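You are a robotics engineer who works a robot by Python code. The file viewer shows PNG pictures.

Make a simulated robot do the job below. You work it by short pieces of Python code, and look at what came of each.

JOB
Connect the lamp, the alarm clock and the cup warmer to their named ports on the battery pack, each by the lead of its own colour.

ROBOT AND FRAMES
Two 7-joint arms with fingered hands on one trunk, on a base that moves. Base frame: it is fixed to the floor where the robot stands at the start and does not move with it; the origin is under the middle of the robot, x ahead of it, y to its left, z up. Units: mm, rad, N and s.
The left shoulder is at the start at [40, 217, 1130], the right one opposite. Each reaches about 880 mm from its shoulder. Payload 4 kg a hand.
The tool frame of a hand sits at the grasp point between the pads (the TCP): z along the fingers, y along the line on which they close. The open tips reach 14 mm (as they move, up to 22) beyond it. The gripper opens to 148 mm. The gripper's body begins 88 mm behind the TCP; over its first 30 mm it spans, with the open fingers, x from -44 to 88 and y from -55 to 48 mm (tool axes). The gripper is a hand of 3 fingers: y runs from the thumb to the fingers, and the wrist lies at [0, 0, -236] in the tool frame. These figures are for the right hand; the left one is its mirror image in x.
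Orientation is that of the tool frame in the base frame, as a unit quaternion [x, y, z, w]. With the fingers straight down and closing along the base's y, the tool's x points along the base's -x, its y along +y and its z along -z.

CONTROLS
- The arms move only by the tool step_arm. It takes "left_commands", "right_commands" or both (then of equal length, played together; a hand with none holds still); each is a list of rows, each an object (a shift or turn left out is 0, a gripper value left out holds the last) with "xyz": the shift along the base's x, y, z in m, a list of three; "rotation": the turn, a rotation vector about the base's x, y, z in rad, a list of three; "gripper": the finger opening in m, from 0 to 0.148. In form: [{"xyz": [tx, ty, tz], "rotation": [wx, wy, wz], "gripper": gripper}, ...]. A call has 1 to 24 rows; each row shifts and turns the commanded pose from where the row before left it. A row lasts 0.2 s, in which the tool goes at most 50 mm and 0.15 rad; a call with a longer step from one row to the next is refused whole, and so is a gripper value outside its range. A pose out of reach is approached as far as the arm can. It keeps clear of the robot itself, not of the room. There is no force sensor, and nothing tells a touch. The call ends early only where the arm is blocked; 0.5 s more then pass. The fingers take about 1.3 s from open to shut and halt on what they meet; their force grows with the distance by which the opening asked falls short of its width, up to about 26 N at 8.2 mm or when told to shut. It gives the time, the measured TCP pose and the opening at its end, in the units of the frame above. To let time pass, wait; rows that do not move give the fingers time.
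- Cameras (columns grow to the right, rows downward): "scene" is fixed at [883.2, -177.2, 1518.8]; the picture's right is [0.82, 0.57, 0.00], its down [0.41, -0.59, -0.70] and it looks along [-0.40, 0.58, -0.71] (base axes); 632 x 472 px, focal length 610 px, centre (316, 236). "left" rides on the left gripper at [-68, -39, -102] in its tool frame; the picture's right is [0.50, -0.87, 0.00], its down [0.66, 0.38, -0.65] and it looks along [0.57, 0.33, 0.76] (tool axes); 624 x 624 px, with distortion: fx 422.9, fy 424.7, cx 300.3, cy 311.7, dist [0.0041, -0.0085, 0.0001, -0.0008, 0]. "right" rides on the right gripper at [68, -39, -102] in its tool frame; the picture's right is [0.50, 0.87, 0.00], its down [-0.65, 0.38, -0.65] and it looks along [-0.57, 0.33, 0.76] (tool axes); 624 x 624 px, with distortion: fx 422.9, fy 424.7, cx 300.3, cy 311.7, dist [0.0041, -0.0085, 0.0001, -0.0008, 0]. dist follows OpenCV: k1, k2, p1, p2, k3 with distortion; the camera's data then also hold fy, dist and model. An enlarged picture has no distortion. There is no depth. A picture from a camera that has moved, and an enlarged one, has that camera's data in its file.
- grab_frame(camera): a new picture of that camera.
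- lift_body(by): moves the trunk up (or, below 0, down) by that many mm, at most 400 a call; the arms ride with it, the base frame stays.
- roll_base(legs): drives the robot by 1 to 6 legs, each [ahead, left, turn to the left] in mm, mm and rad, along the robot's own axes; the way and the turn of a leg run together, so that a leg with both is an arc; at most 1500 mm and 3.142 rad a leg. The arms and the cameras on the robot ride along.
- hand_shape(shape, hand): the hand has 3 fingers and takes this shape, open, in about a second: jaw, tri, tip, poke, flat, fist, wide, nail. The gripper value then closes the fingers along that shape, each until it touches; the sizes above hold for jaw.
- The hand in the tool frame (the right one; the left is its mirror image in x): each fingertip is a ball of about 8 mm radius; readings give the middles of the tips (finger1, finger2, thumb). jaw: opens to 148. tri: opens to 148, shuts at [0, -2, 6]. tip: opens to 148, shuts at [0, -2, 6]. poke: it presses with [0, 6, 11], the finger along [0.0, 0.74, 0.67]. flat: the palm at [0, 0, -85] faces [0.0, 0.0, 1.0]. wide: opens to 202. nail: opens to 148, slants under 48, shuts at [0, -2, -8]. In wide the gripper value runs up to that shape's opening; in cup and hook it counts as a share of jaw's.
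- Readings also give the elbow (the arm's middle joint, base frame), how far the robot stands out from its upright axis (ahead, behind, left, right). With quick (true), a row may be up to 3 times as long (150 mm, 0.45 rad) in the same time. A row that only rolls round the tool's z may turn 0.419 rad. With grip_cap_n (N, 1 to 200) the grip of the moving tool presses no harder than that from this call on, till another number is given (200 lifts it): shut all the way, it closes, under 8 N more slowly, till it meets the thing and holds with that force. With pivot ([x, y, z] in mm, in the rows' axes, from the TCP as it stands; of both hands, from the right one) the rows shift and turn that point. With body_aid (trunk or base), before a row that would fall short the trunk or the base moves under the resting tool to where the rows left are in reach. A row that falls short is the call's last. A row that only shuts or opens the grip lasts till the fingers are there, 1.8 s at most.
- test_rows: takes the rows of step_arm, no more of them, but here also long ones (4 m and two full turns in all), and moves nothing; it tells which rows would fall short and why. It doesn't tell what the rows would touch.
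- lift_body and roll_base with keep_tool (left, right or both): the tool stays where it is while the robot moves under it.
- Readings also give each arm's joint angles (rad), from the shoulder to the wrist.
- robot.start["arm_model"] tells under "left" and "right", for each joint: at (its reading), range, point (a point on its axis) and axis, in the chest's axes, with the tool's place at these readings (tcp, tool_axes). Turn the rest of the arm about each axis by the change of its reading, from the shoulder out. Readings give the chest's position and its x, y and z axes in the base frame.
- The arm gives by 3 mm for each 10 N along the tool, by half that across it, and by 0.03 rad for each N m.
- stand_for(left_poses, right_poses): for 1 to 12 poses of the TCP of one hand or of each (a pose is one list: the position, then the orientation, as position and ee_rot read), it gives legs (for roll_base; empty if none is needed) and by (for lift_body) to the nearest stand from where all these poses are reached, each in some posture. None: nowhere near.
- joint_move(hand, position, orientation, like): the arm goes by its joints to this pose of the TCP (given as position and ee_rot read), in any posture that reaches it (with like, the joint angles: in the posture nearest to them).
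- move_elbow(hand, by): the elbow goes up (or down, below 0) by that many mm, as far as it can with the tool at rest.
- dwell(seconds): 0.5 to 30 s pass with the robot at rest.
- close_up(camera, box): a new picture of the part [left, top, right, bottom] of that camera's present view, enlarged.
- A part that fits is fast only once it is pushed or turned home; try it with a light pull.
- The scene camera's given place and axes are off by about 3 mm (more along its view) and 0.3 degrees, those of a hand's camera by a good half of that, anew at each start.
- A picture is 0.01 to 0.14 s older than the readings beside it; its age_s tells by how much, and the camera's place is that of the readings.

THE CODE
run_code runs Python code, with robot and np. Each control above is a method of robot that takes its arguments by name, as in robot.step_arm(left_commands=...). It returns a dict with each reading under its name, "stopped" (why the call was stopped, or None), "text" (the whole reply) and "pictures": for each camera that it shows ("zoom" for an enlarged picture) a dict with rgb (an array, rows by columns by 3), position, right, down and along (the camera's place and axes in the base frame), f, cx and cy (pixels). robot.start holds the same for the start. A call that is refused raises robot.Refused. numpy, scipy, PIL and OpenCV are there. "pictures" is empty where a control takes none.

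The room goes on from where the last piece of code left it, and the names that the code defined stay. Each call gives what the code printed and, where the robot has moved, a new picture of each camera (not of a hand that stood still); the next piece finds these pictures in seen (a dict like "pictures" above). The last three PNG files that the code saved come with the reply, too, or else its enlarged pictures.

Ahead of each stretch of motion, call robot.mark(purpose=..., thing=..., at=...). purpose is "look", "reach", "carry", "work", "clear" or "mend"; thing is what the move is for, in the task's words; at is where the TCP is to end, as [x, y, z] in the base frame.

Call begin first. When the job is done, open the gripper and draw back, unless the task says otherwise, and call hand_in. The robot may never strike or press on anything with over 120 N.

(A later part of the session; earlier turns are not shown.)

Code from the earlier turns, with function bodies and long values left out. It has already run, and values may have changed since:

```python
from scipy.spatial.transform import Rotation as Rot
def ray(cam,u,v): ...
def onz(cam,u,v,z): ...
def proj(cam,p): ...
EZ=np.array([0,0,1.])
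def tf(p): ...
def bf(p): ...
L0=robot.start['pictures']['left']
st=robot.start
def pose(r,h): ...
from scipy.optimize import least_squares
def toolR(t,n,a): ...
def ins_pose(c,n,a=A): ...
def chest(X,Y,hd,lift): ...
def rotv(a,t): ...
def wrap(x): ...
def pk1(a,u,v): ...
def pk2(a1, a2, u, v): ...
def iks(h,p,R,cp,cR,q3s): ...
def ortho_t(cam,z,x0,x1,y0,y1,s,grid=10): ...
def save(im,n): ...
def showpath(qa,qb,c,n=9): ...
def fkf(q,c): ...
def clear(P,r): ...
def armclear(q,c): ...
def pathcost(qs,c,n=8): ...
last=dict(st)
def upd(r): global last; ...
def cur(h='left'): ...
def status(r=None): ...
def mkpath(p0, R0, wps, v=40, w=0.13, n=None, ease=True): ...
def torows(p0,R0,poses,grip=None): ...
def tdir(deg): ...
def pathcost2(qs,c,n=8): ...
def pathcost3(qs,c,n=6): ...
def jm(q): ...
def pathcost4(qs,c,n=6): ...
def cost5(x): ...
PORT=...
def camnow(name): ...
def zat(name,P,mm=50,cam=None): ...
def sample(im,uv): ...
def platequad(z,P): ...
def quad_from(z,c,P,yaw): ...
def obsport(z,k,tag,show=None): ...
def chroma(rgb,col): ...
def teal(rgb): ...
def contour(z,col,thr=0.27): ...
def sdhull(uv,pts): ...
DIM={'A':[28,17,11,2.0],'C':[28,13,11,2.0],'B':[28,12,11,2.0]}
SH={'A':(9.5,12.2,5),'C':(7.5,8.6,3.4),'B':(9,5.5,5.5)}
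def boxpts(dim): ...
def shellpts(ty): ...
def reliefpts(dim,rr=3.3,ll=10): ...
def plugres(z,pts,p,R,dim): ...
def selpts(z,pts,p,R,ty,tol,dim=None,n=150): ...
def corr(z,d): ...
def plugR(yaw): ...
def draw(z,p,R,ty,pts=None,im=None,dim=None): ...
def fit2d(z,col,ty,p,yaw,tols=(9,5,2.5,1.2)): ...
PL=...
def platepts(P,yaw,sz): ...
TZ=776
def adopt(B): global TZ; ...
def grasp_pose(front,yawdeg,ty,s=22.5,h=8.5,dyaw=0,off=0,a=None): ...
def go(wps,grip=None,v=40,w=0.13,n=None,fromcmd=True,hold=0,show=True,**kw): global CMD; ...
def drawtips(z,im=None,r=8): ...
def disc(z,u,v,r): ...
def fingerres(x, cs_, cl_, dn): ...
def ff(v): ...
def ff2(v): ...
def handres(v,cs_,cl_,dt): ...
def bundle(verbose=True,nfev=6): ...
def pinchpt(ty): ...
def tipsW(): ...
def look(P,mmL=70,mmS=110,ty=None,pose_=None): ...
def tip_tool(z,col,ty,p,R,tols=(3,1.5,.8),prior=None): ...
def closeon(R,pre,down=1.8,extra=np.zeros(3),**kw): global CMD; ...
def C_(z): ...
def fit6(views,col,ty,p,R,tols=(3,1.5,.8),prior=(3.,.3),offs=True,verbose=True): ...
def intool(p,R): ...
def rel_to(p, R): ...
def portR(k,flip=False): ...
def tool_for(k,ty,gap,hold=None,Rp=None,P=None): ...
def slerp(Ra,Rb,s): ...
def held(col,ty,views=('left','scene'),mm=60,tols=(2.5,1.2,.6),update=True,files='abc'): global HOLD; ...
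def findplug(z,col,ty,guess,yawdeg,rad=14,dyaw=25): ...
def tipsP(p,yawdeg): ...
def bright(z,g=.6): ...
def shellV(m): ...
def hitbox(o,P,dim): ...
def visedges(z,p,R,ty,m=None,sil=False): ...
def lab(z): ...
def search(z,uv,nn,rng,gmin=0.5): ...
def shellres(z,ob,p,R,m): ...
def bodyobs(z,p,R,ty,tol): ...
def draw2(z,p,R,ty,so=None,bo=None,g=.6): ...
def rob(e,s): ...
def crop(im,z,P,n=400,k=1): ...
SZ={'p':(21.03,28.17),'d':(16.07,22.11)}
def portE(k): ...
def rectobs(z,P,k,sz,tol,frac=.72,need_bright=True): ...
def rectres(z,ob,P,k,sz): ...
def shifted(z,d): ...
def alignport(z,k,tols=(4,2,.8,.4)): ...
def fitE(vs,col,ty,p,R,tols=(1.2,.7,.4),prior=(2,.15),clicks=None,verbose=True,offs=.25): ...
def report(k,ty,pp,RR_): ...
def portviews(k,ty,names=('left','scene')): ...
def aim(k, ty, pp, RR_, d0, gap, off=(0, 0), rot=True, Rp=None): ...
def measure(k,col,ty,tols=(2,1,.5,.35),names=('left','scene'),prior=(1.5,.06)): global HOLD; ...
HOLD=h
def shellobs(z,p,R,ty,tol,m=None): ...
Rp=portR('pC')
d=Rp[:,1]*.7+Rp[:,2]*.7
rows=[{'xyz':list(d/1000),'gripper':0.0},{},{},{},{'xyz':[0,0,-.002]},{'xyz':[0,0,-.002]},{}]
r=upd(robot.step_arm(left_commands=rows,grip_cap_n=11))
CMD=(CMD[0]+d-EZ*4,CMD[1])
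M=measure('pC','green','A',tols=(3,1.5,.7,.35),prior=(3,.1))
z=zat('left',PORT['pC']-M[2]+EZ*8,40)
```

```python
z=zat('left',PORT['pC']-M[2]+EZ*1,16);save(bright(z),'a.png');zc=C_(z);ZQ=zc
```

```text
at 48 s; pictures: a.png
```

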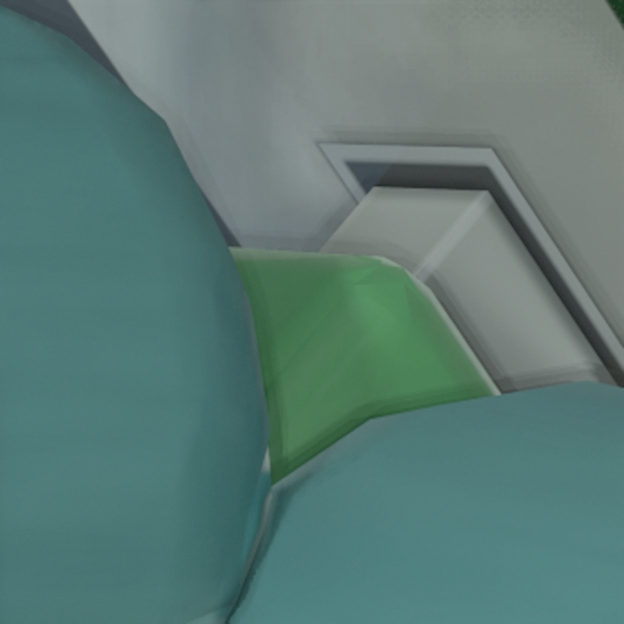

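```python
Ew=np.stack([Rp[:,1],Rp[:,2]],1);zz=PORT['pC'][2]-3
P_=lambda u,v:onz(ZQ,u,v,zz)@Ew
c0=P_(487,166)
for n,uv in dict(blackL=(343,161),rimL=(318,143),rimR=(492,149),shellL=(374,187),shellR=(487,191),shellfar=(600,365),blackfar=(615,362)).items(): print(n,P_(*uv)-c0)
o,d=ray(ZQ,487,191);print('elev',np.degrees(np.arcsin(-d[2])),d@Ew)
# height of the body's front face above the hole
base=onz(ZQ,487,191,zz)
for h in (2.5,3,3.5,4,4.5): print(h,proj(ZQ,base+EZ*h+Rp[:,1]*2.58*.0+Rp[:,2]*0),proj(ZQ,boxpts(DIM['A'])[[2,3]]@Rp.T+base+EZ*h-Rp[:,1]*5.8-Rp[:,2]*2.53), 1.76*ZQ['f']/((base-ZQ['position'])@ZQ['along']))
```

```text
blackL [ 0.03 -5.58]
rimL [ 0.62 -6.1 ]
rimR [0.57 0.62]
shellL [-0.84 -5.04]
shellR [-0.84 -0.65]
shellfar [-6.78 -0.78]
blackfar [-6.63 -0.1 ]
elev 27.874447654475034 [-0.46 -0.76]
2.5 [429.38 261.25] [[232.16 278.81]
 [383.48 287.33]] 70.86812764942785
3 [417.78 275.39] [[220.61 292.65]
 [371.71 301.65]] 70.86812764942785
3.5 [406.15 289.57] [[209.03 306.52]
 [359.91 316.  ]] 70.86812764942785
4 [394.5  303.77] [[197.42 320.43]
 [348.08 330.38]] 70.86812764942785
4.5 [382.82 318.02] [[185.79 334.36]
 [336.23 344.8 ]] 70.86812764942785
at 48 s; pictures: none, as the robot has not moved
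```

```python
D0=bf([0.5,0,3.2])
def alignport(z,k,tols=(2.5,1.5,.8,.4),d=None):
    lab(z);sz=SZ['p' if k[0]=='p' else 'd'];d00=(D0 if z['name']=='left' else DS).copy();best=None
    s=z['f']/((PORT[k]-z['position'])@z['along'])
    for a in(0,-2.5,2.5):
      for b in(0,-2.5,2.5):
        d=d00+z['right']*a+z['down']*b
        for tol in tols:
            ob=rectobs(shifted(z,d),PORT[k],k,sz,tol)
            d=least_squares(lambda d:np.r_[rob(rectres(shifted(z,d),ob,PORT[k],k,sz),.1)*.5,(d-d00)/(1.2 if z['name']=='left' else 1.5)],d).x
        e=rectres(shifted(z,d),ob,PORT[k],k,sz);sc=(abs(e)<.12).sum()-.3*np.linalg.norm(d-d00)
        if best is None or sc>best[0]: best=(sc,d,ob,e)
    sc,d,ob,e=best
    print('  align',z['name'],tf(d),'n',[sum(o[0]==i for o in ob) for i in range(4)],'rms',np.median(abs(e)).round(3) if len(e) else None)
    o=shifted(z,d);o['_d']=d;o['_pob']=ob;return o
DS=bf([0,-.4,.4])
vs=portviews('pC','A');d0=vs[0]['_d']
pl,Rl=cur();tips=(np.array(last['left_fingertips'])@Rl.T+pl+d0-PORT['pC'])@Rp;print('tips rel port (t,w,n)',tips)
def pinch_at(k,d0,height,n=0,w=0,y=6.5,R=None):
    pl,Rl=cur();Rp=portR(k);R=Rl if R is None else R
    goal=PORT[k]-d0+EZ*height+Rp[:,1]*w+Rp[:,2]*n-R@np.array([0,y,6.]);return goal
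goal=pinch_at('pC',d0,44,n=1.5);ERR0=bf([-1,-.5,1.3])
robot.mark(purpose='work',thing='press the green USB-A plug home in the CLOCK port',at=[float(v) for v in goal])
p1=CMD[0]+EZ*5;p3=goal-ERR0
rows=torows(CMD[0],CMD[1],[(p1,CMD[1]),(p1,CMD[1]),(p1+EZ*10,CMD[1]),(p3,CMD[1]),(p3,CMD[1])],[None,30,30,30,30])
r=upd(robot.step_arm(left_commands=rows,grip_cap_n=3));CMD=(p3,CMD[1]);status(r);print('err',tf(cur()[0]-CMD[0]))
def inport(k,ty,depth):
    global HOLD
    HOLD=intool(PORT[k]-D0+EZ*(SH[ty][0]-depth),portR(k))
inport('pC','A',4.6);M=measure('pC','green','A',tols=(2,1,.5,.35),prior=(1.5,.05))
```

```text
align left [ 1.35 -0.9   3.67] n [1, 9, 14, 0] rms 0.01
  align scene [-0.03 -0.5   0.47] n [0, 7, 9, 3] rms 0.017
tips rel port (t,w,n) [[-20.21  15.11   4.63]
 [-21.92 -12.44   5.32]
 [-19.67   0.82  10.54]]
stopped None | t 50.4 | L [796.91 358.28 893.7 ] z [ 0.64  0.25 -0.73] x [-0.33  0.94  0.03] w 32.3 
   q [0.757, 1.019, -0.503, 1.506, 1.065, -1.583, 1.239] elbow [ 389.  394. 1001.] tips [[-20.1, 12.2, 6.0], [19.5, 11.8, 5.6], [-0.2, -26.6, 6.8]] chest [83.8, -38.4, 1132.5]
err [-1.3   0.73 -0.26]
  align left [ 0.4  -1.46  3.43] n [5, 9, 14, 5] rms 0.013
  align scene [-0.04 -0.62  0.58] n [5, 14, 9, 7] rms 0.016
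  fit cost 22.0 n [(9, 100), (5, 47)] sd [0.09 0.2  0.14 0.35 0.3  0.25] offs [ 0.06 -0.12]
tip vs port: above -4.26  w -0.12  n 0.23 | rot about t,w,n [ 0.1  -3.15 -0.36]
  in hand change (t,w,n) [-0.1  -1.41 -0.81] [ 0.1  -3.15 -0.36]
at 50 s; pictures: scene, left, a.png, b.png
```

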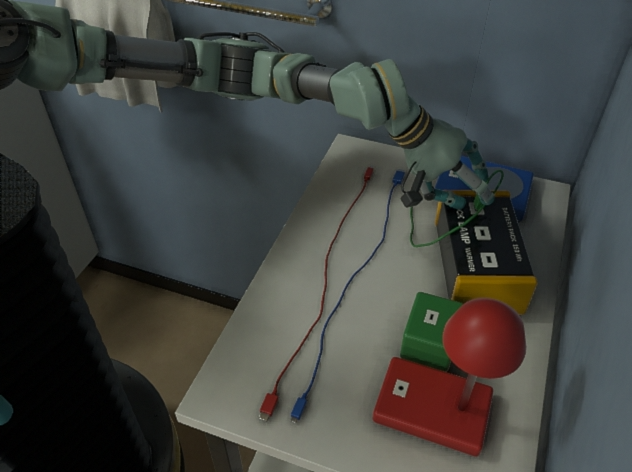

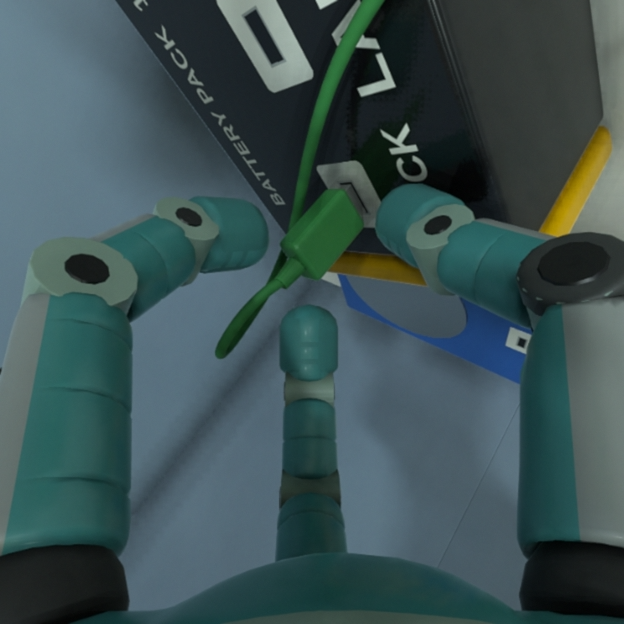

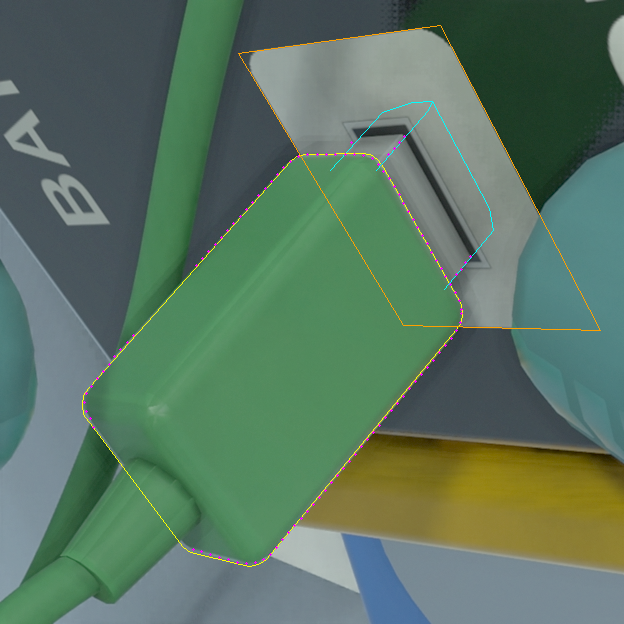

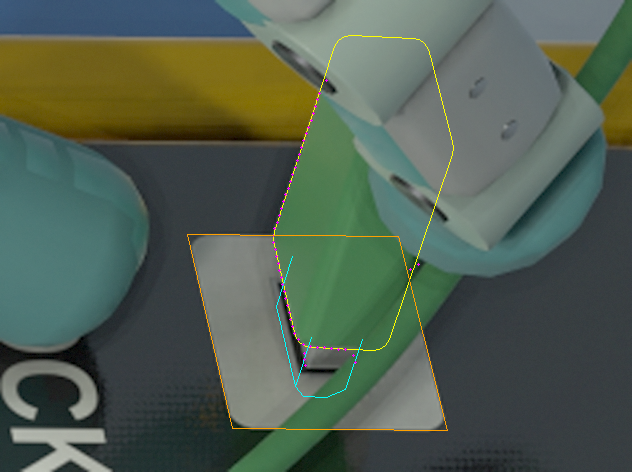

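```python
pp,RR_,d0,vs=M
def pinch_rel(pp,RR_,d0,y=6.5):
    pl,Rl=cur();return RR_.T@(pl+Rl@np.array([0,y,6.])+d0-pp)
pr=pinch_rel(pp,RR_,d0);print('pinch in plug frame',pr)
corr_=RR_@np.array([0,-pr[1],1.0-pr[2]]);up=max(0,(pr[0]+39))
p1=CMD[0]+corr_+EZ*up
rows=torows(CMD[0],CMD[1],[(p1,CMD[1]),(p1,CMD[1]),(p1,CMD[1])],[10,10,10])
r=upd(robot.step_arm(left_commands=rows,grip_cap_n=8));CMD=(p1,CMD[1]);status(r);print('err',tf(cur()[0]-CMD[0]))
inport('pC','A',4.3);M=measure('pC','green','A',tols=(2,1,.5,.35),prior=(1.5,.05))
pl,Rl=cur();print((np.array(last['left_fingertips'])@Rl.T+pl+M[2]-M[0])@M[1])
```

```text
pinch in plug frame [-37.64  -1.19   4.78]
stopped None | t 51.7 | L [802.22 358.04 894.9 ] z [ 0.64  0.25 -0.73] x [-0.33  0.94  0.03] w 14.3 
   q [0.773, 1.009, -0.504, 1.487, 1.059, -1.583, 1.227] elbow [ 393.  392. 1003.] tips [[-10.5, 6.5, 5.2], [12.0, 6.9, 4.4], [-0.2, -13.0, 5.2]] chest [83.9, -38.4, 1132.5]
err [ 0.06  0.4  -0.21]
  align left [ 0.69 -1.48  2.84] n [0, 14, 14, 5] rms 0.007
  align scene [-0.03 -0.61  0.56] n [0, 14, 9, 7] rms 0.019
  fit cost 10.2 n [(8, 53), (3, 31)] sd [0.09 0.21 0.15 0.43 0.37 0.35] offs [-0.15 -0.09]
tip vs port: above -4.35  w -0.28  n 0.05 | rot about t,w,n [ 0.05 -2.93 -1.32]
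  in hand change (t,w,n) [-0.3  -1.54 -0.69] [ 0.05 -2.93 -1.32]
[[-39.1   10.74   0.13]
 [-40.15 -11.75   0.54]
 [-25.19   0.38  13.75]]
at 52 s; pictures: scene, left, a.png, b.png
```

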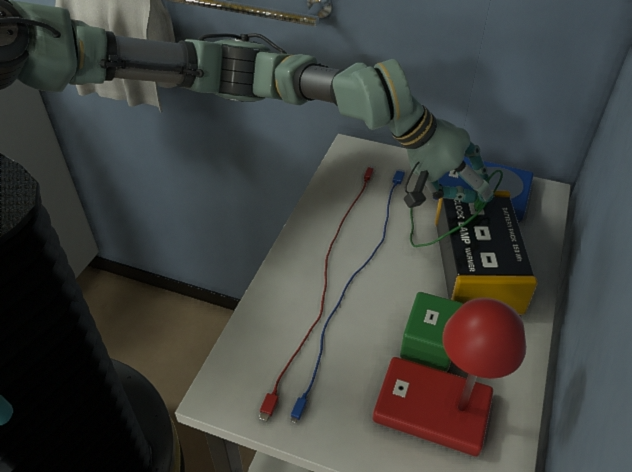

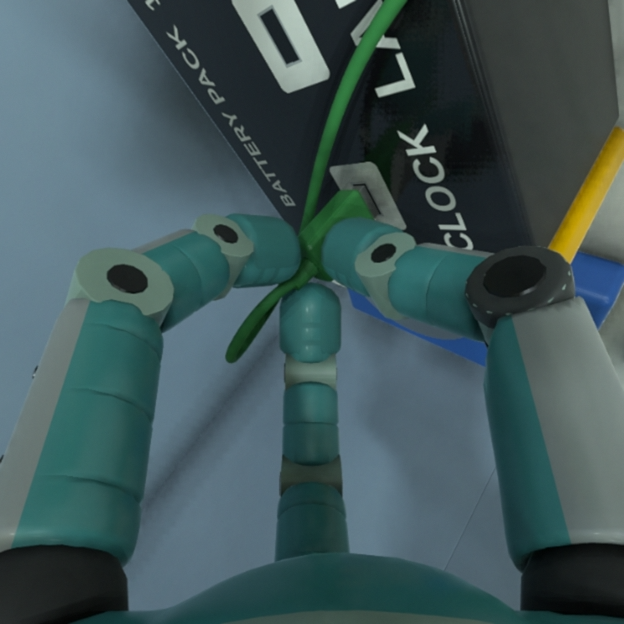

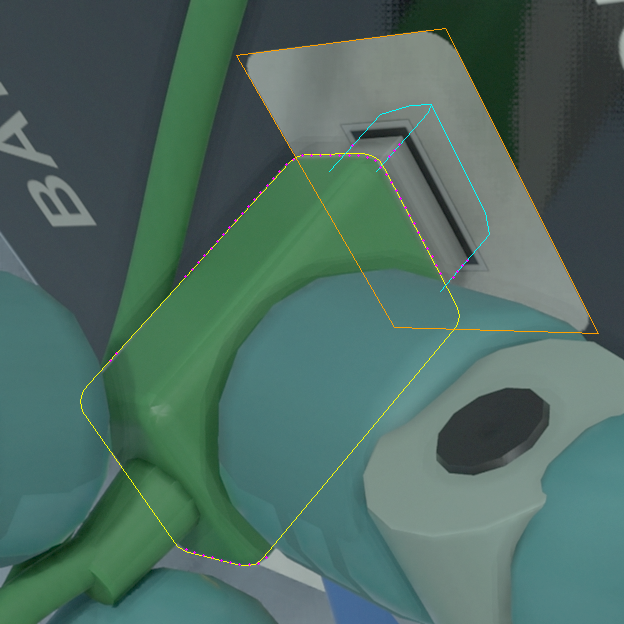

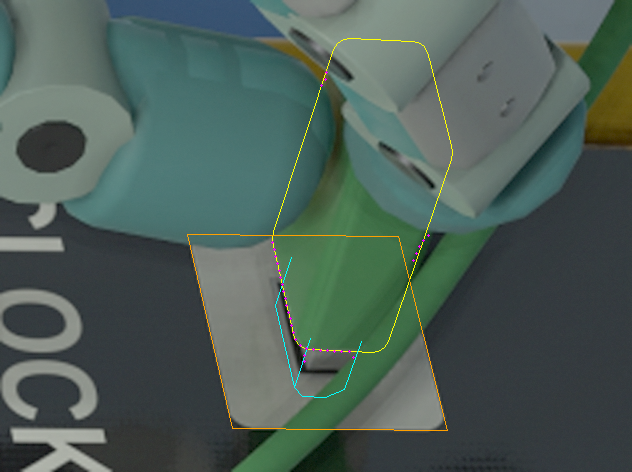

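```python
r=go([(CMD[0]-EZ*4+Rp[:,2]*1.0,CMD[1]),(CMD[0]-EZ*14+Rp[:,2]*2.8,CMD[1])],n=5,hold=1)
inport('pC','A',6.5);M=measure('pC','green','A',tols=(3,1.5,.7,.35),prior=(2,.04))
pl,Rl=cur();print((np.array(last['left_fingertips'])@Rl.T+pl+M[2]-M[0])@M[1])
```

```text
stopped None | t 53.7 | L [797.63 356.23 889.9 ] z [ 0.65  0.25 -0.72] x [-0.33  0.94  0.03] w 10.8 
   q [0.744, 1.012, -0.503, 1.501, 1.035, -1.553, 1.239] elbow [386. 395. 998.] tips [[-11.3, 7.2, 6.1], [10.0, 7.6, 5.9], [-0.5, -13.0, 6.3]] chest [81.3, -39.5, 1132.0]
   rows 6 err [-1.89 -0.5   8.79] [  3.07 -17.59  -2.74]
  align left [ 1.18 -0.35  4.83] n [0, 11, 12, 4] rms 0.015
  align scene [-0.02 -0.56  0.53] n [0, 9, 10, 7] rms 0.021
  fit cost 34.3 n [(5, 41), (1, 22)] sd [0.17 0.31 0.24 0.63 0.75 0.53] offs [-0.38  1.37]
tip vs port: above -3.81  w 0.57  n 1.56 | rot about t,w,n [-1.16 -4.34 -3.26]
  in hand change (t,w,n) [-1.02  0.5   1.44] [-1.16 -4.34 -3.26]
[[-35.65   8.55   2.69]
 [-35.54 -12.75   2.25]
 [-20.22  -2.06  15.88]]
at 54 s; pictures: scene, left, a.png, b.png
```

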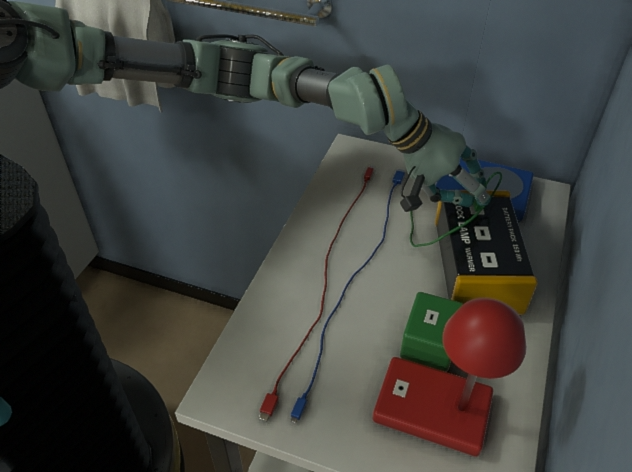

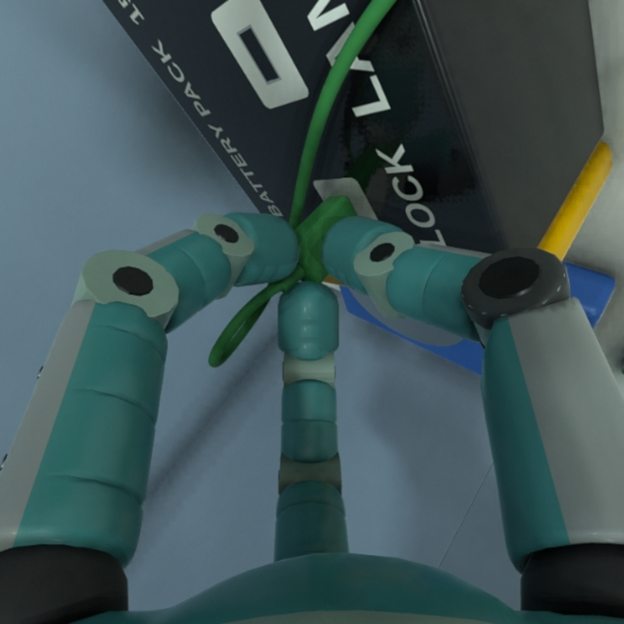

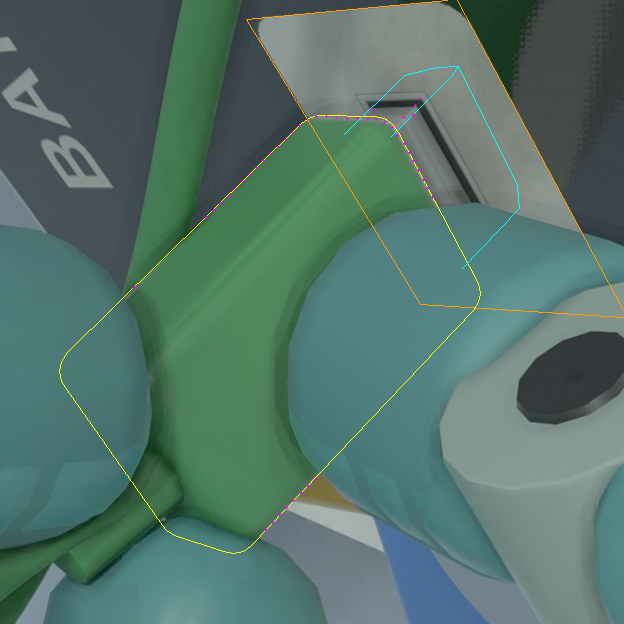

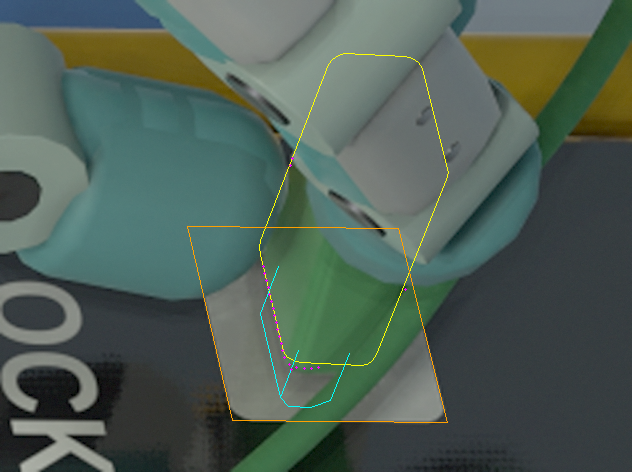

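```python
z=zat('left',PORT['pC']-M[2]+EZ*3,24);save(bright(z),'a.png');ZQ=C_(z)
z=zat('scene',PORT['pC']+EZ*3,36);save(bright(z,.5),'b.png')
r=robot.test_rows(left_commands=[{'xyz':[0,0,0]}]);print(r['text'])
```

```text
every row is in reach
left fingertips at the last pose, as now bent (base frame): [[698.0, 540.0, 880.0], [685.0, 560.0, 881.0], [680.0, 542.0, 868.0]]
at 54 s; pictures: scene, a.png, b.png
```

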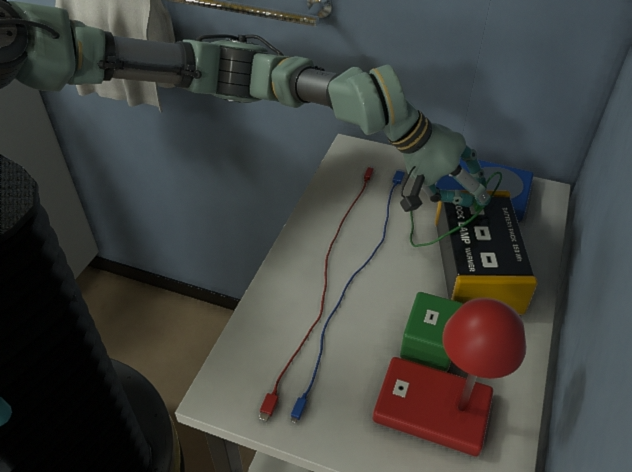

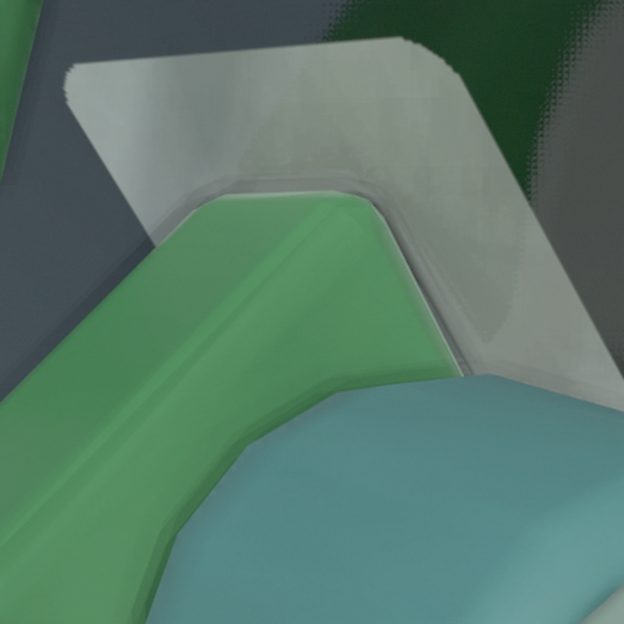

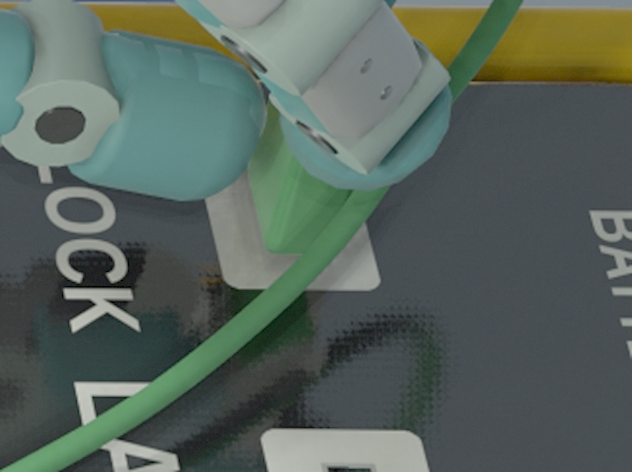

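```python
def refresh():
    r=robot.grab_frame(camera='scene');upd(r);return r
r=refresh();print([k for k in r.keys()]);status(r)
inport('pC','A',8.3);M=measure('pC','green','A',tols=(2,1,.5,.35),prior=(2,.04))
```

```text
['stopped', 'text', 'taken', 'pictures']
stopped None | t None | L [797.63 356.23 889.9 ] z [ 0.65  0.25 -0.72] x [-0.33  0.94  0.03] w 10.8 
   q [0.744, 1.012, -0.503, 1.501, 1.035, -1.553, 1.239] elbow [386. 395. 998.] tips [[-11.3, 7.2, 6.1], [10.0, 7.6, 5.9], [-0.5, -13.0, 6.3]] chest [81.3, -39.5, 1132.0]
  align left [ 1.18 -1.04  2.97] n [2, 9, 14, 4] rms 0.005
  align scene [-0.02 -0.56  0.53] n [0, 9, 10, 7] rms 0.022
  fit cost 7.6 n [(0, 43), (0, 26)] sd [0.17 0.32 0.25 0.56 0.61 0.56] offs [ 0.21 -0.08]
tip vs port: above -7.47  w 0.11  n 0.60 | rot about t,w,n [-0.86 -1.45 -3.62]
  in hand change (t,w,n) [-1.04 -0.55  0.69] [-0.86 -1.45 -3.62]
at 54 s; pictures: a.png, b.png
```

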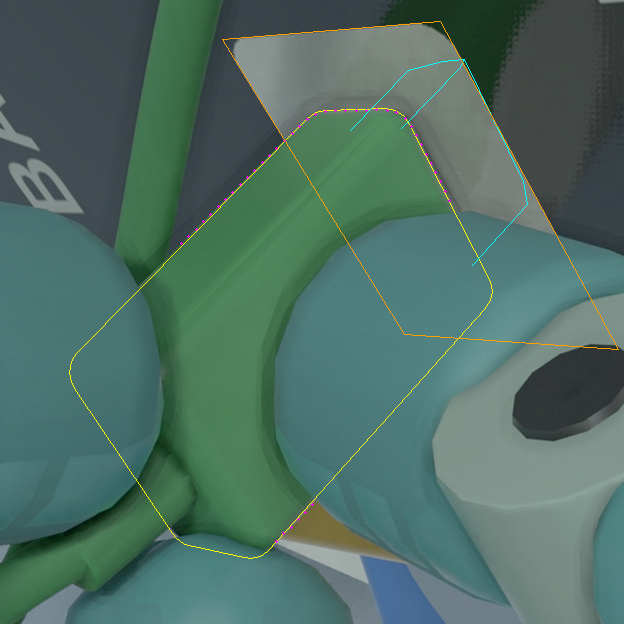

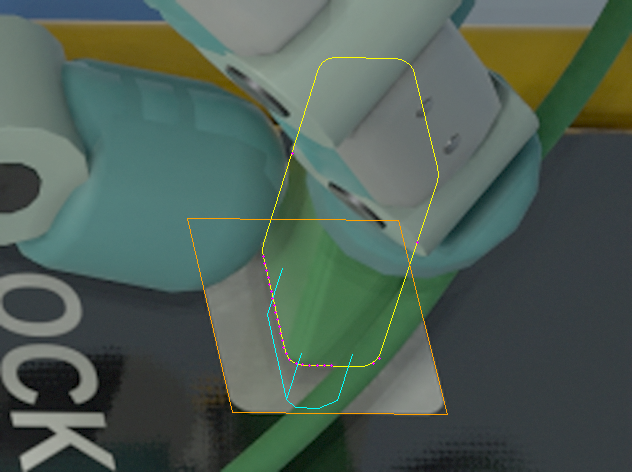

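```python
r=go([(CMD[0]-EZ*5-Rp[:,1]*1.2,CMD[1])],n=3,hold=2)
inport('pC','A',8.0);M=measure('pC','green','A',tols=(2,1,.5,.35),prior=(2,.04))
```

```text
stopped None | t 55.6 | L [797.29 356.94 886.4 ] z [ 0.65  0.24 -0.72] x [-0.33  0.95  0.02] w 11.2 
   q [0.733, 1.014, -0.499, 1.499, 1.028, -1.532, 1.234] elbow [387. 394. 995.] tips [[-13.4, 8.7, 6.2], [13.3, 5.4, 5.5], [-0.5, -13.0, 6.3]] chest [80.1, -41.4, 1132.5]
   rows 5 err [-1.83 -0.93 10.29] [ -3.37 -21.77  -5.68]
  align left [ 0.52 -0.77  3.08] n [1, 8, 14, 4] rms 0.005
  align scene [-0.03 -0.55  0.52] n [0, 8, 9, 6] rms 0.026
  fit cost 9.8 n [(0, 44), (0, 38)] sd [0.15 0.29 0.22 0.43 0.5  0.5 ] offs [ 0.1  -0.09]
tip vs port: above -7.70  w -0.04  n 0.37 | rot about t,w,n [-1.58 -1.18 -4.14]
  in hand change (t,w,n) [-0.39 -0.16 -0.04] [-1.58 -1.18 -4.14]
at 56 s; pictures: scene, a.png, b.png
```

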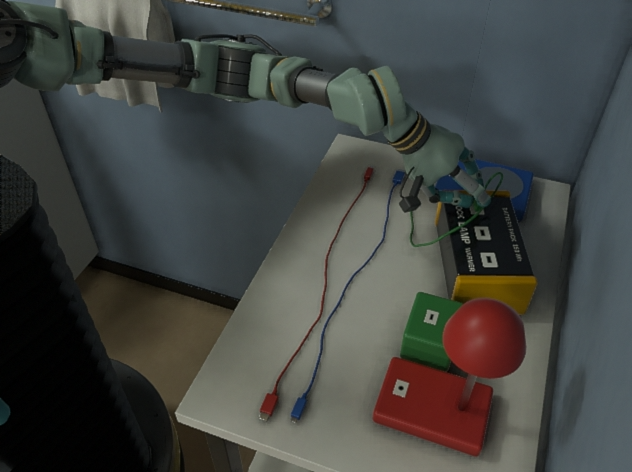

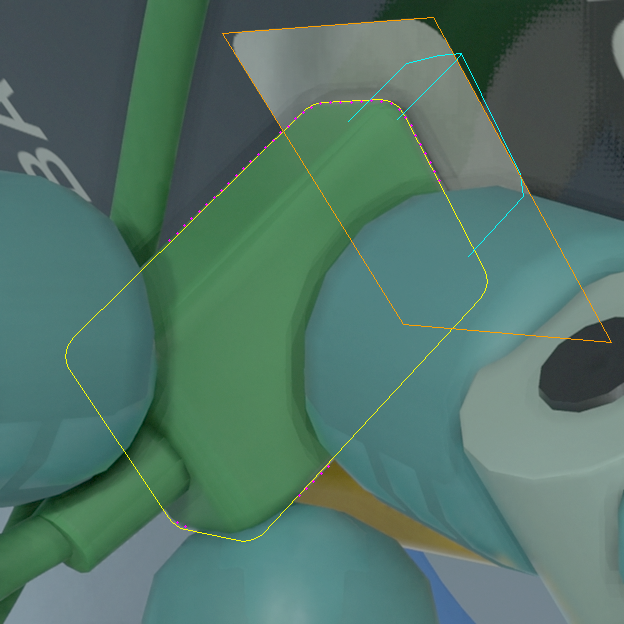

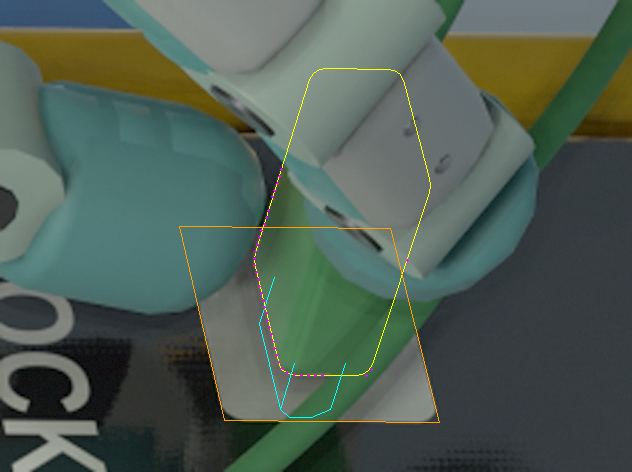

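```python
def camtool():
    # tool pose from the left camera's present place (fresher than the last reading)
    c=camnow('left');Rc=np.stack([c['right'],c['down'],c['along']],1);U,_,V=np.linalg.svd(Rc);Rc=U@V;R=Rc@CT[1].T;return c['position']-R@CT[0],R
_p,_R=pose(st,'left');_Rc=np.stack([L0['right'],L0['down'],L0['along']],1);U,_,V=np.linalg.svd(_Rc);CT=(_R.T@(L0['position']-_p),_R.T@U@V)
def sync():
    p,R=camtool();last['left_position']=list(p);last['left_ee_rot']=list(Rot.from_matrix(R).as_quat())
def play(seq,**kw):
    # seq: list of (pos, grip) or (pos,R,grip)
    global CMD
    ps=[(s[0],CMD[1] if len(s)==2 else s[1]) for s in seq];rows=torows(CMD[0],CMD[1],ps,[s[-1] for s in seq])
    for row in rows:
        if np.linalg.norm(row['xyz'])<1e-9 and np.linalg.norm(row['rotation'])<1e-9: row.pop('xyz');row.pop('rotation')
    r=upd(robot.step_arm(left_commands=rows,**kw));CMD=ps[-1];status(r);print('   err',tf(cur()[0]-CMD[0]),tf(Rot.from_matrix(cur()[1]@CMD[1].T).as_rotvec())*1000);return r
robot.mark(purpose='work',thing='light pull on the green USB-A plug',at=[float(v) for v in CMD[0]])
p0=CMD[0];pside=p0-EZ*2.5+Rp[:,1]*.8
r=play([(p0+EZ*7,None),(p0+EZ*7,28),(pside,28),(pside,0),(pside,0)],grip_cap_n=3.5)
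inport('pC','A',7.7);M=measure('pC','green','A',tols=(2,1,.5,.35),prior=(2,.04))
pl,Rl=cur();print((np.array(last['left_fingertips'])@Rl.T+pl+M[2]-M[0])@M[1])
```

```text
stopped None | t 58.4 | L [797.8  357.32 874.9 ] z [ 0.64  0.25 -0.73] x [-0.33  0.94  0.03] w 8.0 
   q [0.726, 1.007, -0.506, 1.489, 1.023, -1.532, 1.232] elbow [389. 393. 995.] tips [[-14.0, 6.8, 6.0], [14.9, 8.3, 6.0], [-0.1, -6.6, 6.6]] chest [82.8, -39.1, 1132.4]
   err [-1.58  0.21  1.29] [-0.59 -5.65 -2.2 ]
  align left [ 1.15 -1.33  2.34] n [0, 3, 13, 4] rms 0.006
  align scene [-0.07 -0.41  0.38] n [0, 1, 9, 0] rms 0.016
  fit cost 5.4 n [(0, 23), (0, 14)] sd [0.16 0.28 0.17 0.77 0.63 0.52] offs [-0.03 -0.09]
tip vs port: above -7.81  w -0.05  n 0.31 | rot about t,w,n [-0.97 -1.84 -0.5 ]
  in hand change (t,w,n) [-0.75 -1.44  0.22] [-0.97 -1.84 -0.5 ]
[[-21.35  14.04   1.78]
 [-23.07 -14.82   0.39]
 [-11.79  -0.19  10.7 ]]
at 58 s; pictures: scene, left, a.png, b.png
```

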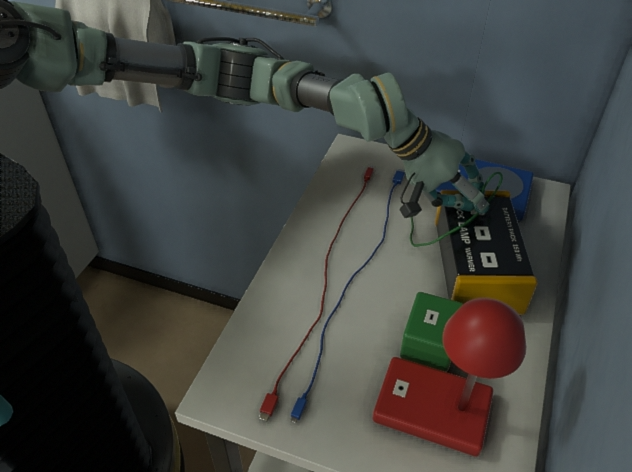

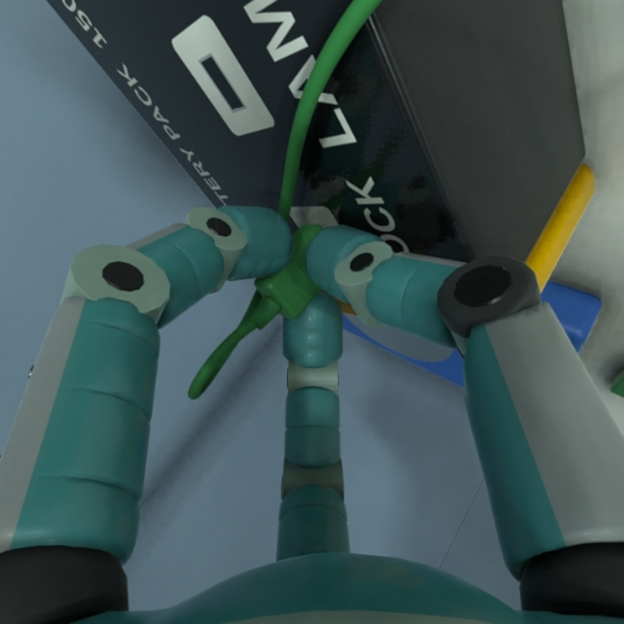

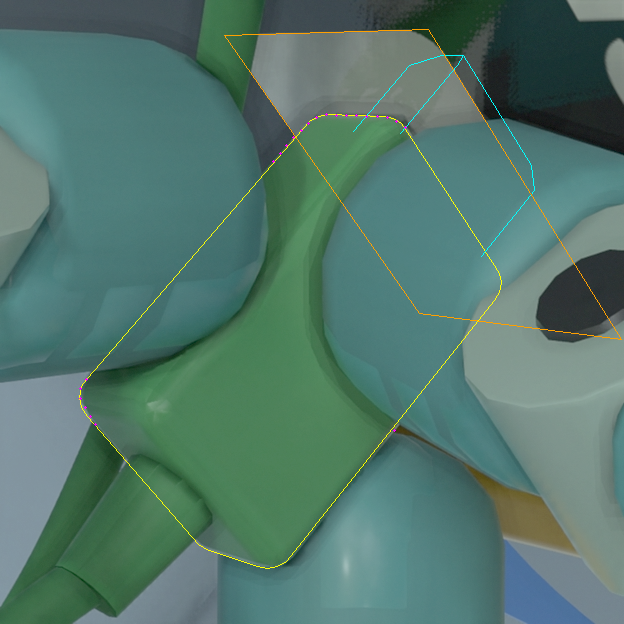

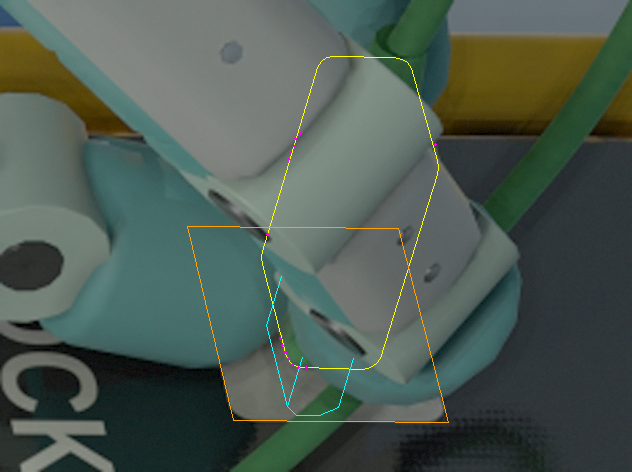

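```python
r=play([(CMD[0]+EZ*3.5,None),(CMD[0]+EZ*3.5,None)])
sync();inport('pC','A',7.5);M=measure('pC','green','A',tols=(2.5,1.2,.6,.35),prior=(2,.04))
pl,Rl=cur();print((np.array(last['left_fingertips'])@Rl.T+pl+M[2]-M[0])@M[1])
```

```text
stopped None | t 58.8 | L [798.89 357.15 874.5 ] z [ 0.64  0.25 -0.73] x [-0.33  0.94  0.03] w 7.8 
   q [0.73, 1.007, -0.506, 1.489, 1.03, -1.538, 1.23] elbow [385. 395. 996.] tips [[-14.0, 6.8, 6.0], [14.9, 6.8, 6.4], [-0.1, -6.6, 6.6]] chest [83.2, -38.8, 1132.3]
   err [-0.49  0.03 -2.61] [-0.59 -5.65 -2.2 ]
  align left [ 0.42 -1.33  2.05] n [0, 3, 14, 4] rms 0.006
  align scene [-0.06 -0.42  0.38] n [0, 1, 10, 0] rms 0.01
  fit cost 5.5 n [(0, 23), (0, 13)] sd [0.16 0.29 0.21 1.03 0.91 0.65] offs [-0.05 -0.13]
tip vs port: above -7.66  w -0.18  n -0.07 | rot about t,w,n [-0.69  0.11 -1.44]
  in hand change (t,w,n) [-0.98 -1.2  -0.55] [-0.69  0.11 -1.44]
[[-20.02  12.83   0.76]
 [-19.98 -16.07   0.3 ]
 [-10.61  -1.22  10.1 ]]
at 59 s; pictures: scene, a.png, b.png
```

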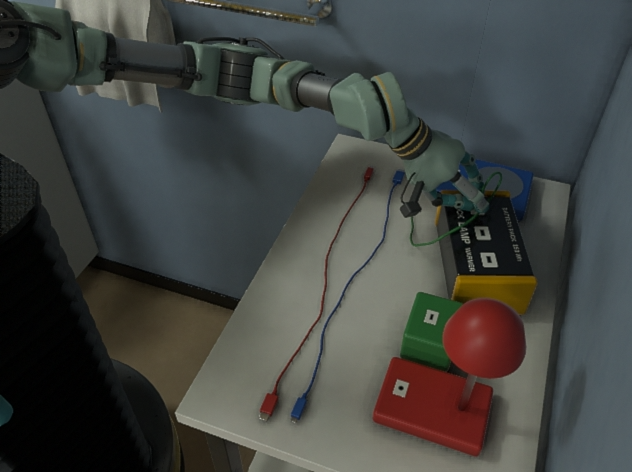

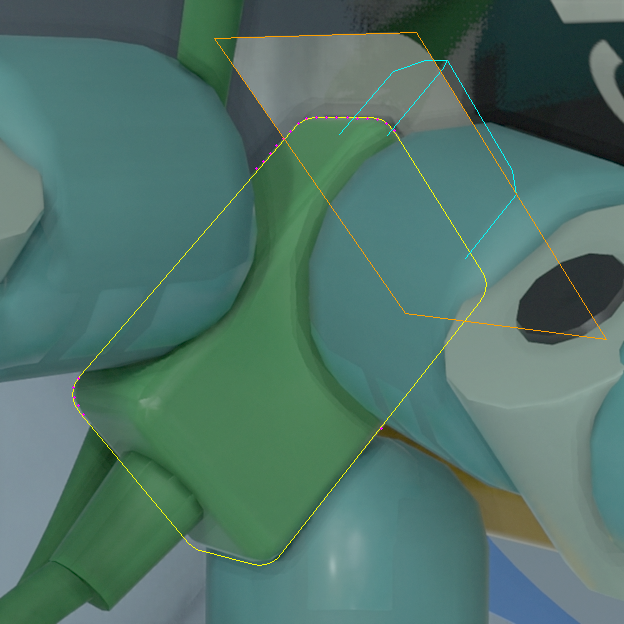

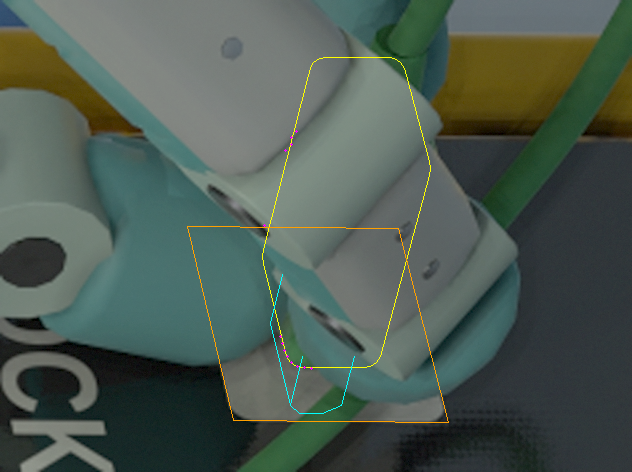

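```python
r=play([(CMD[0]+EZ*3,None),(CMD[0]+EZ*3,None)])
sync();inport('pC','A',7.5);M=measure('pC','green','A',tols=(2.5,1.2,.6,.35),prior=(2,.04))
pl,Rl=cur();print((np.array(last['left_fingertips'])@Rl.T+pl+M[2]-M[0])@M[1])
```

```text
stopped None | t 59.5 | L [799.77 358.16 878.5 ] z [ 0.64  0.24 -0.73] x [-0.33  0.94  0.03] w 7.2 
   q [0.735, 1.011, -0.503, 1.494, 1.035, -1.548, 1.234] elbow [386. 394. 997.] tips [[-13.8, 5.8, 5.8], [14.8, 5.9, 6.2], [0.1, -6.4, 4.7]] chest [83.4, -38.5, 1132.7]
   err [ 0.39  1.05 -1.61] [-1.49 -3.82 -4.16]
  align left [ 0.43 -0.28  3.64] n [1, 7, 11, 4] rms 0.008
  align scene [-0.04 -0.48  0.45] n [0, 6, 10, 2] rms 0.019
  fit cost 5.1 n [(0, 24), (0, 21)] sd [0.19 0.35 0.25 1.03 0.7  0.67] offs [ 0.03 -0.11]
tip vs port: above -7.36  w -0.43  n 0.12 | rot about t,w,n [-1.17 -0.78 -2.7 ]
  in hand change (t,w,n) [ 0.31 -0.27 -0.16] [-1.17 -0.78 -2.7 ]
[[-23.25  11.77   1.57]
 [-22.67 -16.82   0.83]
 [-15.46  -2.16  10.97]]
at 60 s; pictures: scene, left, a.png, b.png
```

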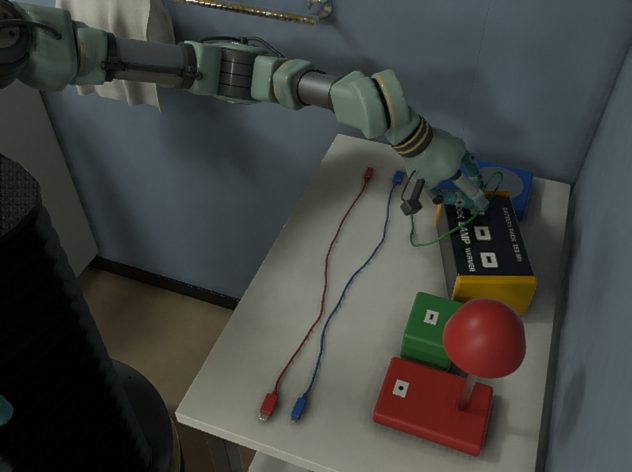

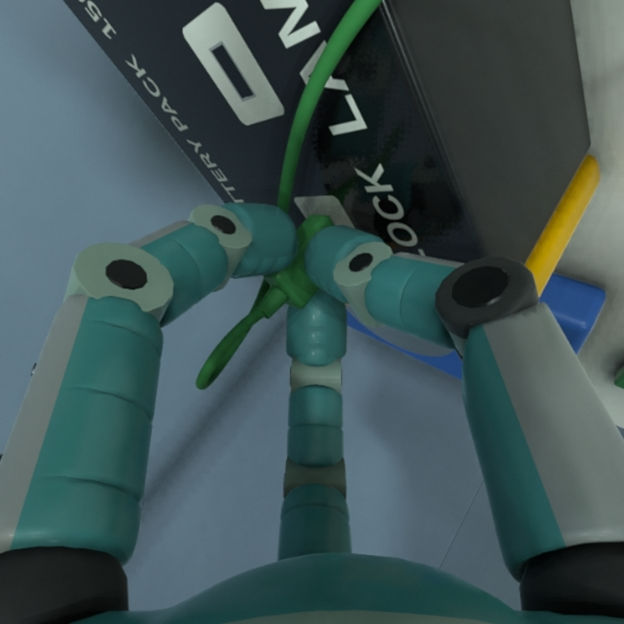

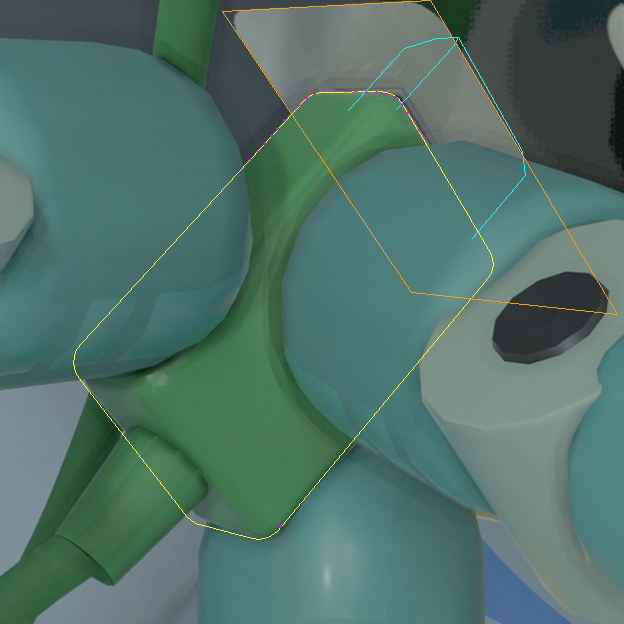

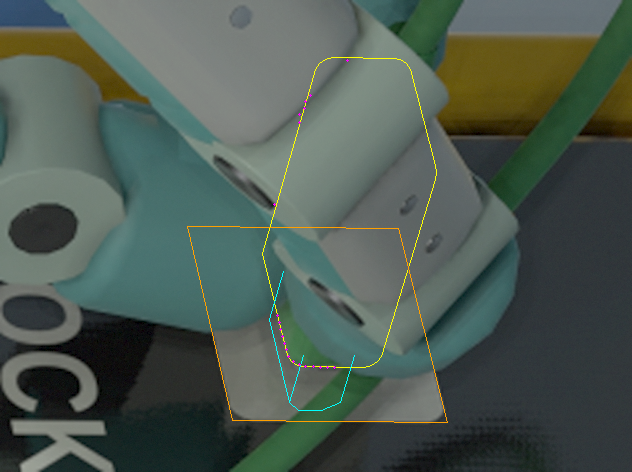

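```python
ZCLIP=None
def scenefind(k,guess=None,yaw=None,rad=10,dyaw=15,f='a.png'):
    g=bf((guess or PL[k][:2])+[TZ+5]);y=PL[k][2] if yaw is None else yaw
    z=zat('scene',g-tdir(y)*12,90);p,y,im=findplug(z,k[:-1],k[-1],g,y,rad,dyaw);save(im,f);PL[k]=[*tf(p)[:2],y];return p,y
pa,ya=scenefind('blueA')
pG,RG=grasp_pose(pa,ya,'A',s=19,h=7)
def postures(p,R,q3s=(0.2,-0.2,-0.5,-0.9)):
    for q,el in iks('left',p,R,np.array(last['chest position']),np.eye(3),q3s):
        if q[5]<0 and q[1]<1.6: print('  ',q,tf(el).round())
postures(pG,RG)
p0,R0_=CMD
hover=pG+EZ*22-RG[:,2]*8
wps=[(p0-R0_[:,2]*45+EZ*15,R0_),(bf([690,400,925]),slerp(R0_,RG,.45)),(hover+EZ*30-RG[:,2]*20,slerp(R0_,RG,.95)),(hover,RG)]
for w in wps: print(tf(w[0]));postures(*w,q3s=(-.5,))
```

```text
scene blueA [657.97 488.95 785.  ] yaw 90.3 n 238 rms 0.28
   [ 0.56  0.51  0.2   1.29  0.3  -2.23 -1.11] [393. 271. 883.]
   [ 0.56  0.75 -0.2   1.29  0.83 -2.39 -0.69] [384. 337. 922.]
   [ 0.64  0.89 -0.5   1.29  1.09 -2.36 -0.51] [387. 367. 957.]
   [ 0.81  1.01 -0.9   1.29  1.28 -2.24 -0.39] [ 396.  388. 1002.]
[770.95 345.94 928.15]
   [ 0.77  1.07 -0.5   1.64  1.17 -1.73  1.36] [ 383.  406. 1017.]
[690. 400. 925.]
   [ 0.86  1.11 -0.5   1.55  1.68 -2.36  0.68] [ 386.  413. 1041.]
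[658.16 452.06 869.67]
   [ 0.75  0.94 -0.5   1.42  1.5  -2.77 -0.12] [398. 377. 987.]
[658.08 466.44 825.78]
   [ 0.67  0.91 -0.5   1.34  1.2  -2.5  -0.43] [390. 371. 967.]
at 60 s; pictures: a.png
```

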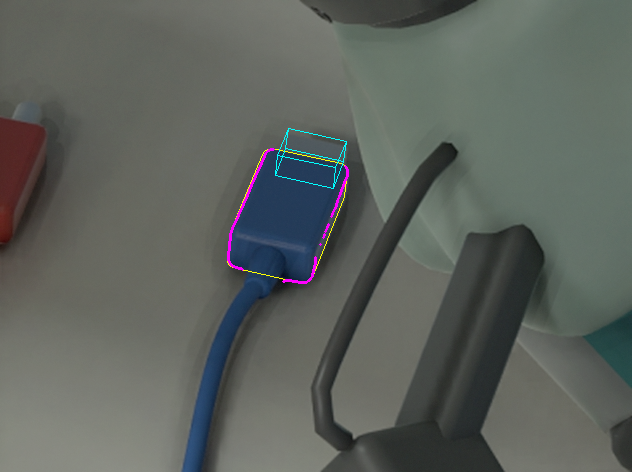

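```python
robot.mark(purpose='clear',thing='USB-A plug of the green lead',at=[float(v) for v in p0-R0_[:,2]*30+EZ*15])
r=play([(p0,26),(p0+EZ*4-R0_[:,2]*4,26)],grip_cap_n=7.5)
robot.mark(purpose='reach',thing='USB-A plug of the blue lead',at=[float(v) for v in pG])
wps=[(p0-R0_[:,2]*45+EZ*15,R0_),(bf([690,395,915]),slerp(R0_,RG,.45)),(hover+EZ*28-RG[:,2]*14,slerp(R0_,RG,.85)),(hover,RG)]
r=go(wps,grip=lambda i,n:26 if i<2 else 32,v=35,w=.13)
a,b=look(pa-tdir(ya)*10,70,90)
pa,ya,im=findplug(a,'blue','A',pa,ya,6,5);save(drawtips(C_(a),im),'a.png');save(drawtips(C_(b)),'b.png');print(tipsP(pa,ya))
```

```text
stopped None | t 61.1 | L [795.93 357.29 886.4 ] z [ 0.64  0.25 -0.73] x [-0.33  0.94  0.03] w 27.5 
   q [0.74, 1.018, -0.499, 1.511, 1.051, -1.571, 1.244] elbow [384. 395. 999.] tips [[-17.8, 10.3, 5.7], [18.7, 11.5, 5.0], [0.2, -22.3, 5.6]] chest [82.9, -39.0, 1132.7]
   err [-0.92  1.17 -0.65] [ 1.24 -6.36 -3.52]
stopped None | t 65.6 | L [658.63 468.05 824.5 ] z [-0.01  0.72 -0.7 ] x [ 1.    0.   -0.01] w 31.9 
   q [0.838, 1.047, -0.871, 1.368, 1.393, -2.386, -0.316] elbow [ 394.  395. 1012.] tips [[-21.2, 11.5, 6.4], [19.5, 12.3, 6.2], [0.6, -24.6, 5.3]] chest [82.9, -38.9, 1132.7]
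   rows 20 err [ 0.55  1.61 -1.28] [-4.8   5.72 -2.38]
left blueA [655.32 494.24 785.  ] yaw 89.4 n 241 rms 0.08
[[-29.87  17.64  26.92]
 [-30.03 -23.06  26.25]
 [ -5.17  -3.99  53.41]]
at 66 s; pictures: scene, left, a.png, b.png
```

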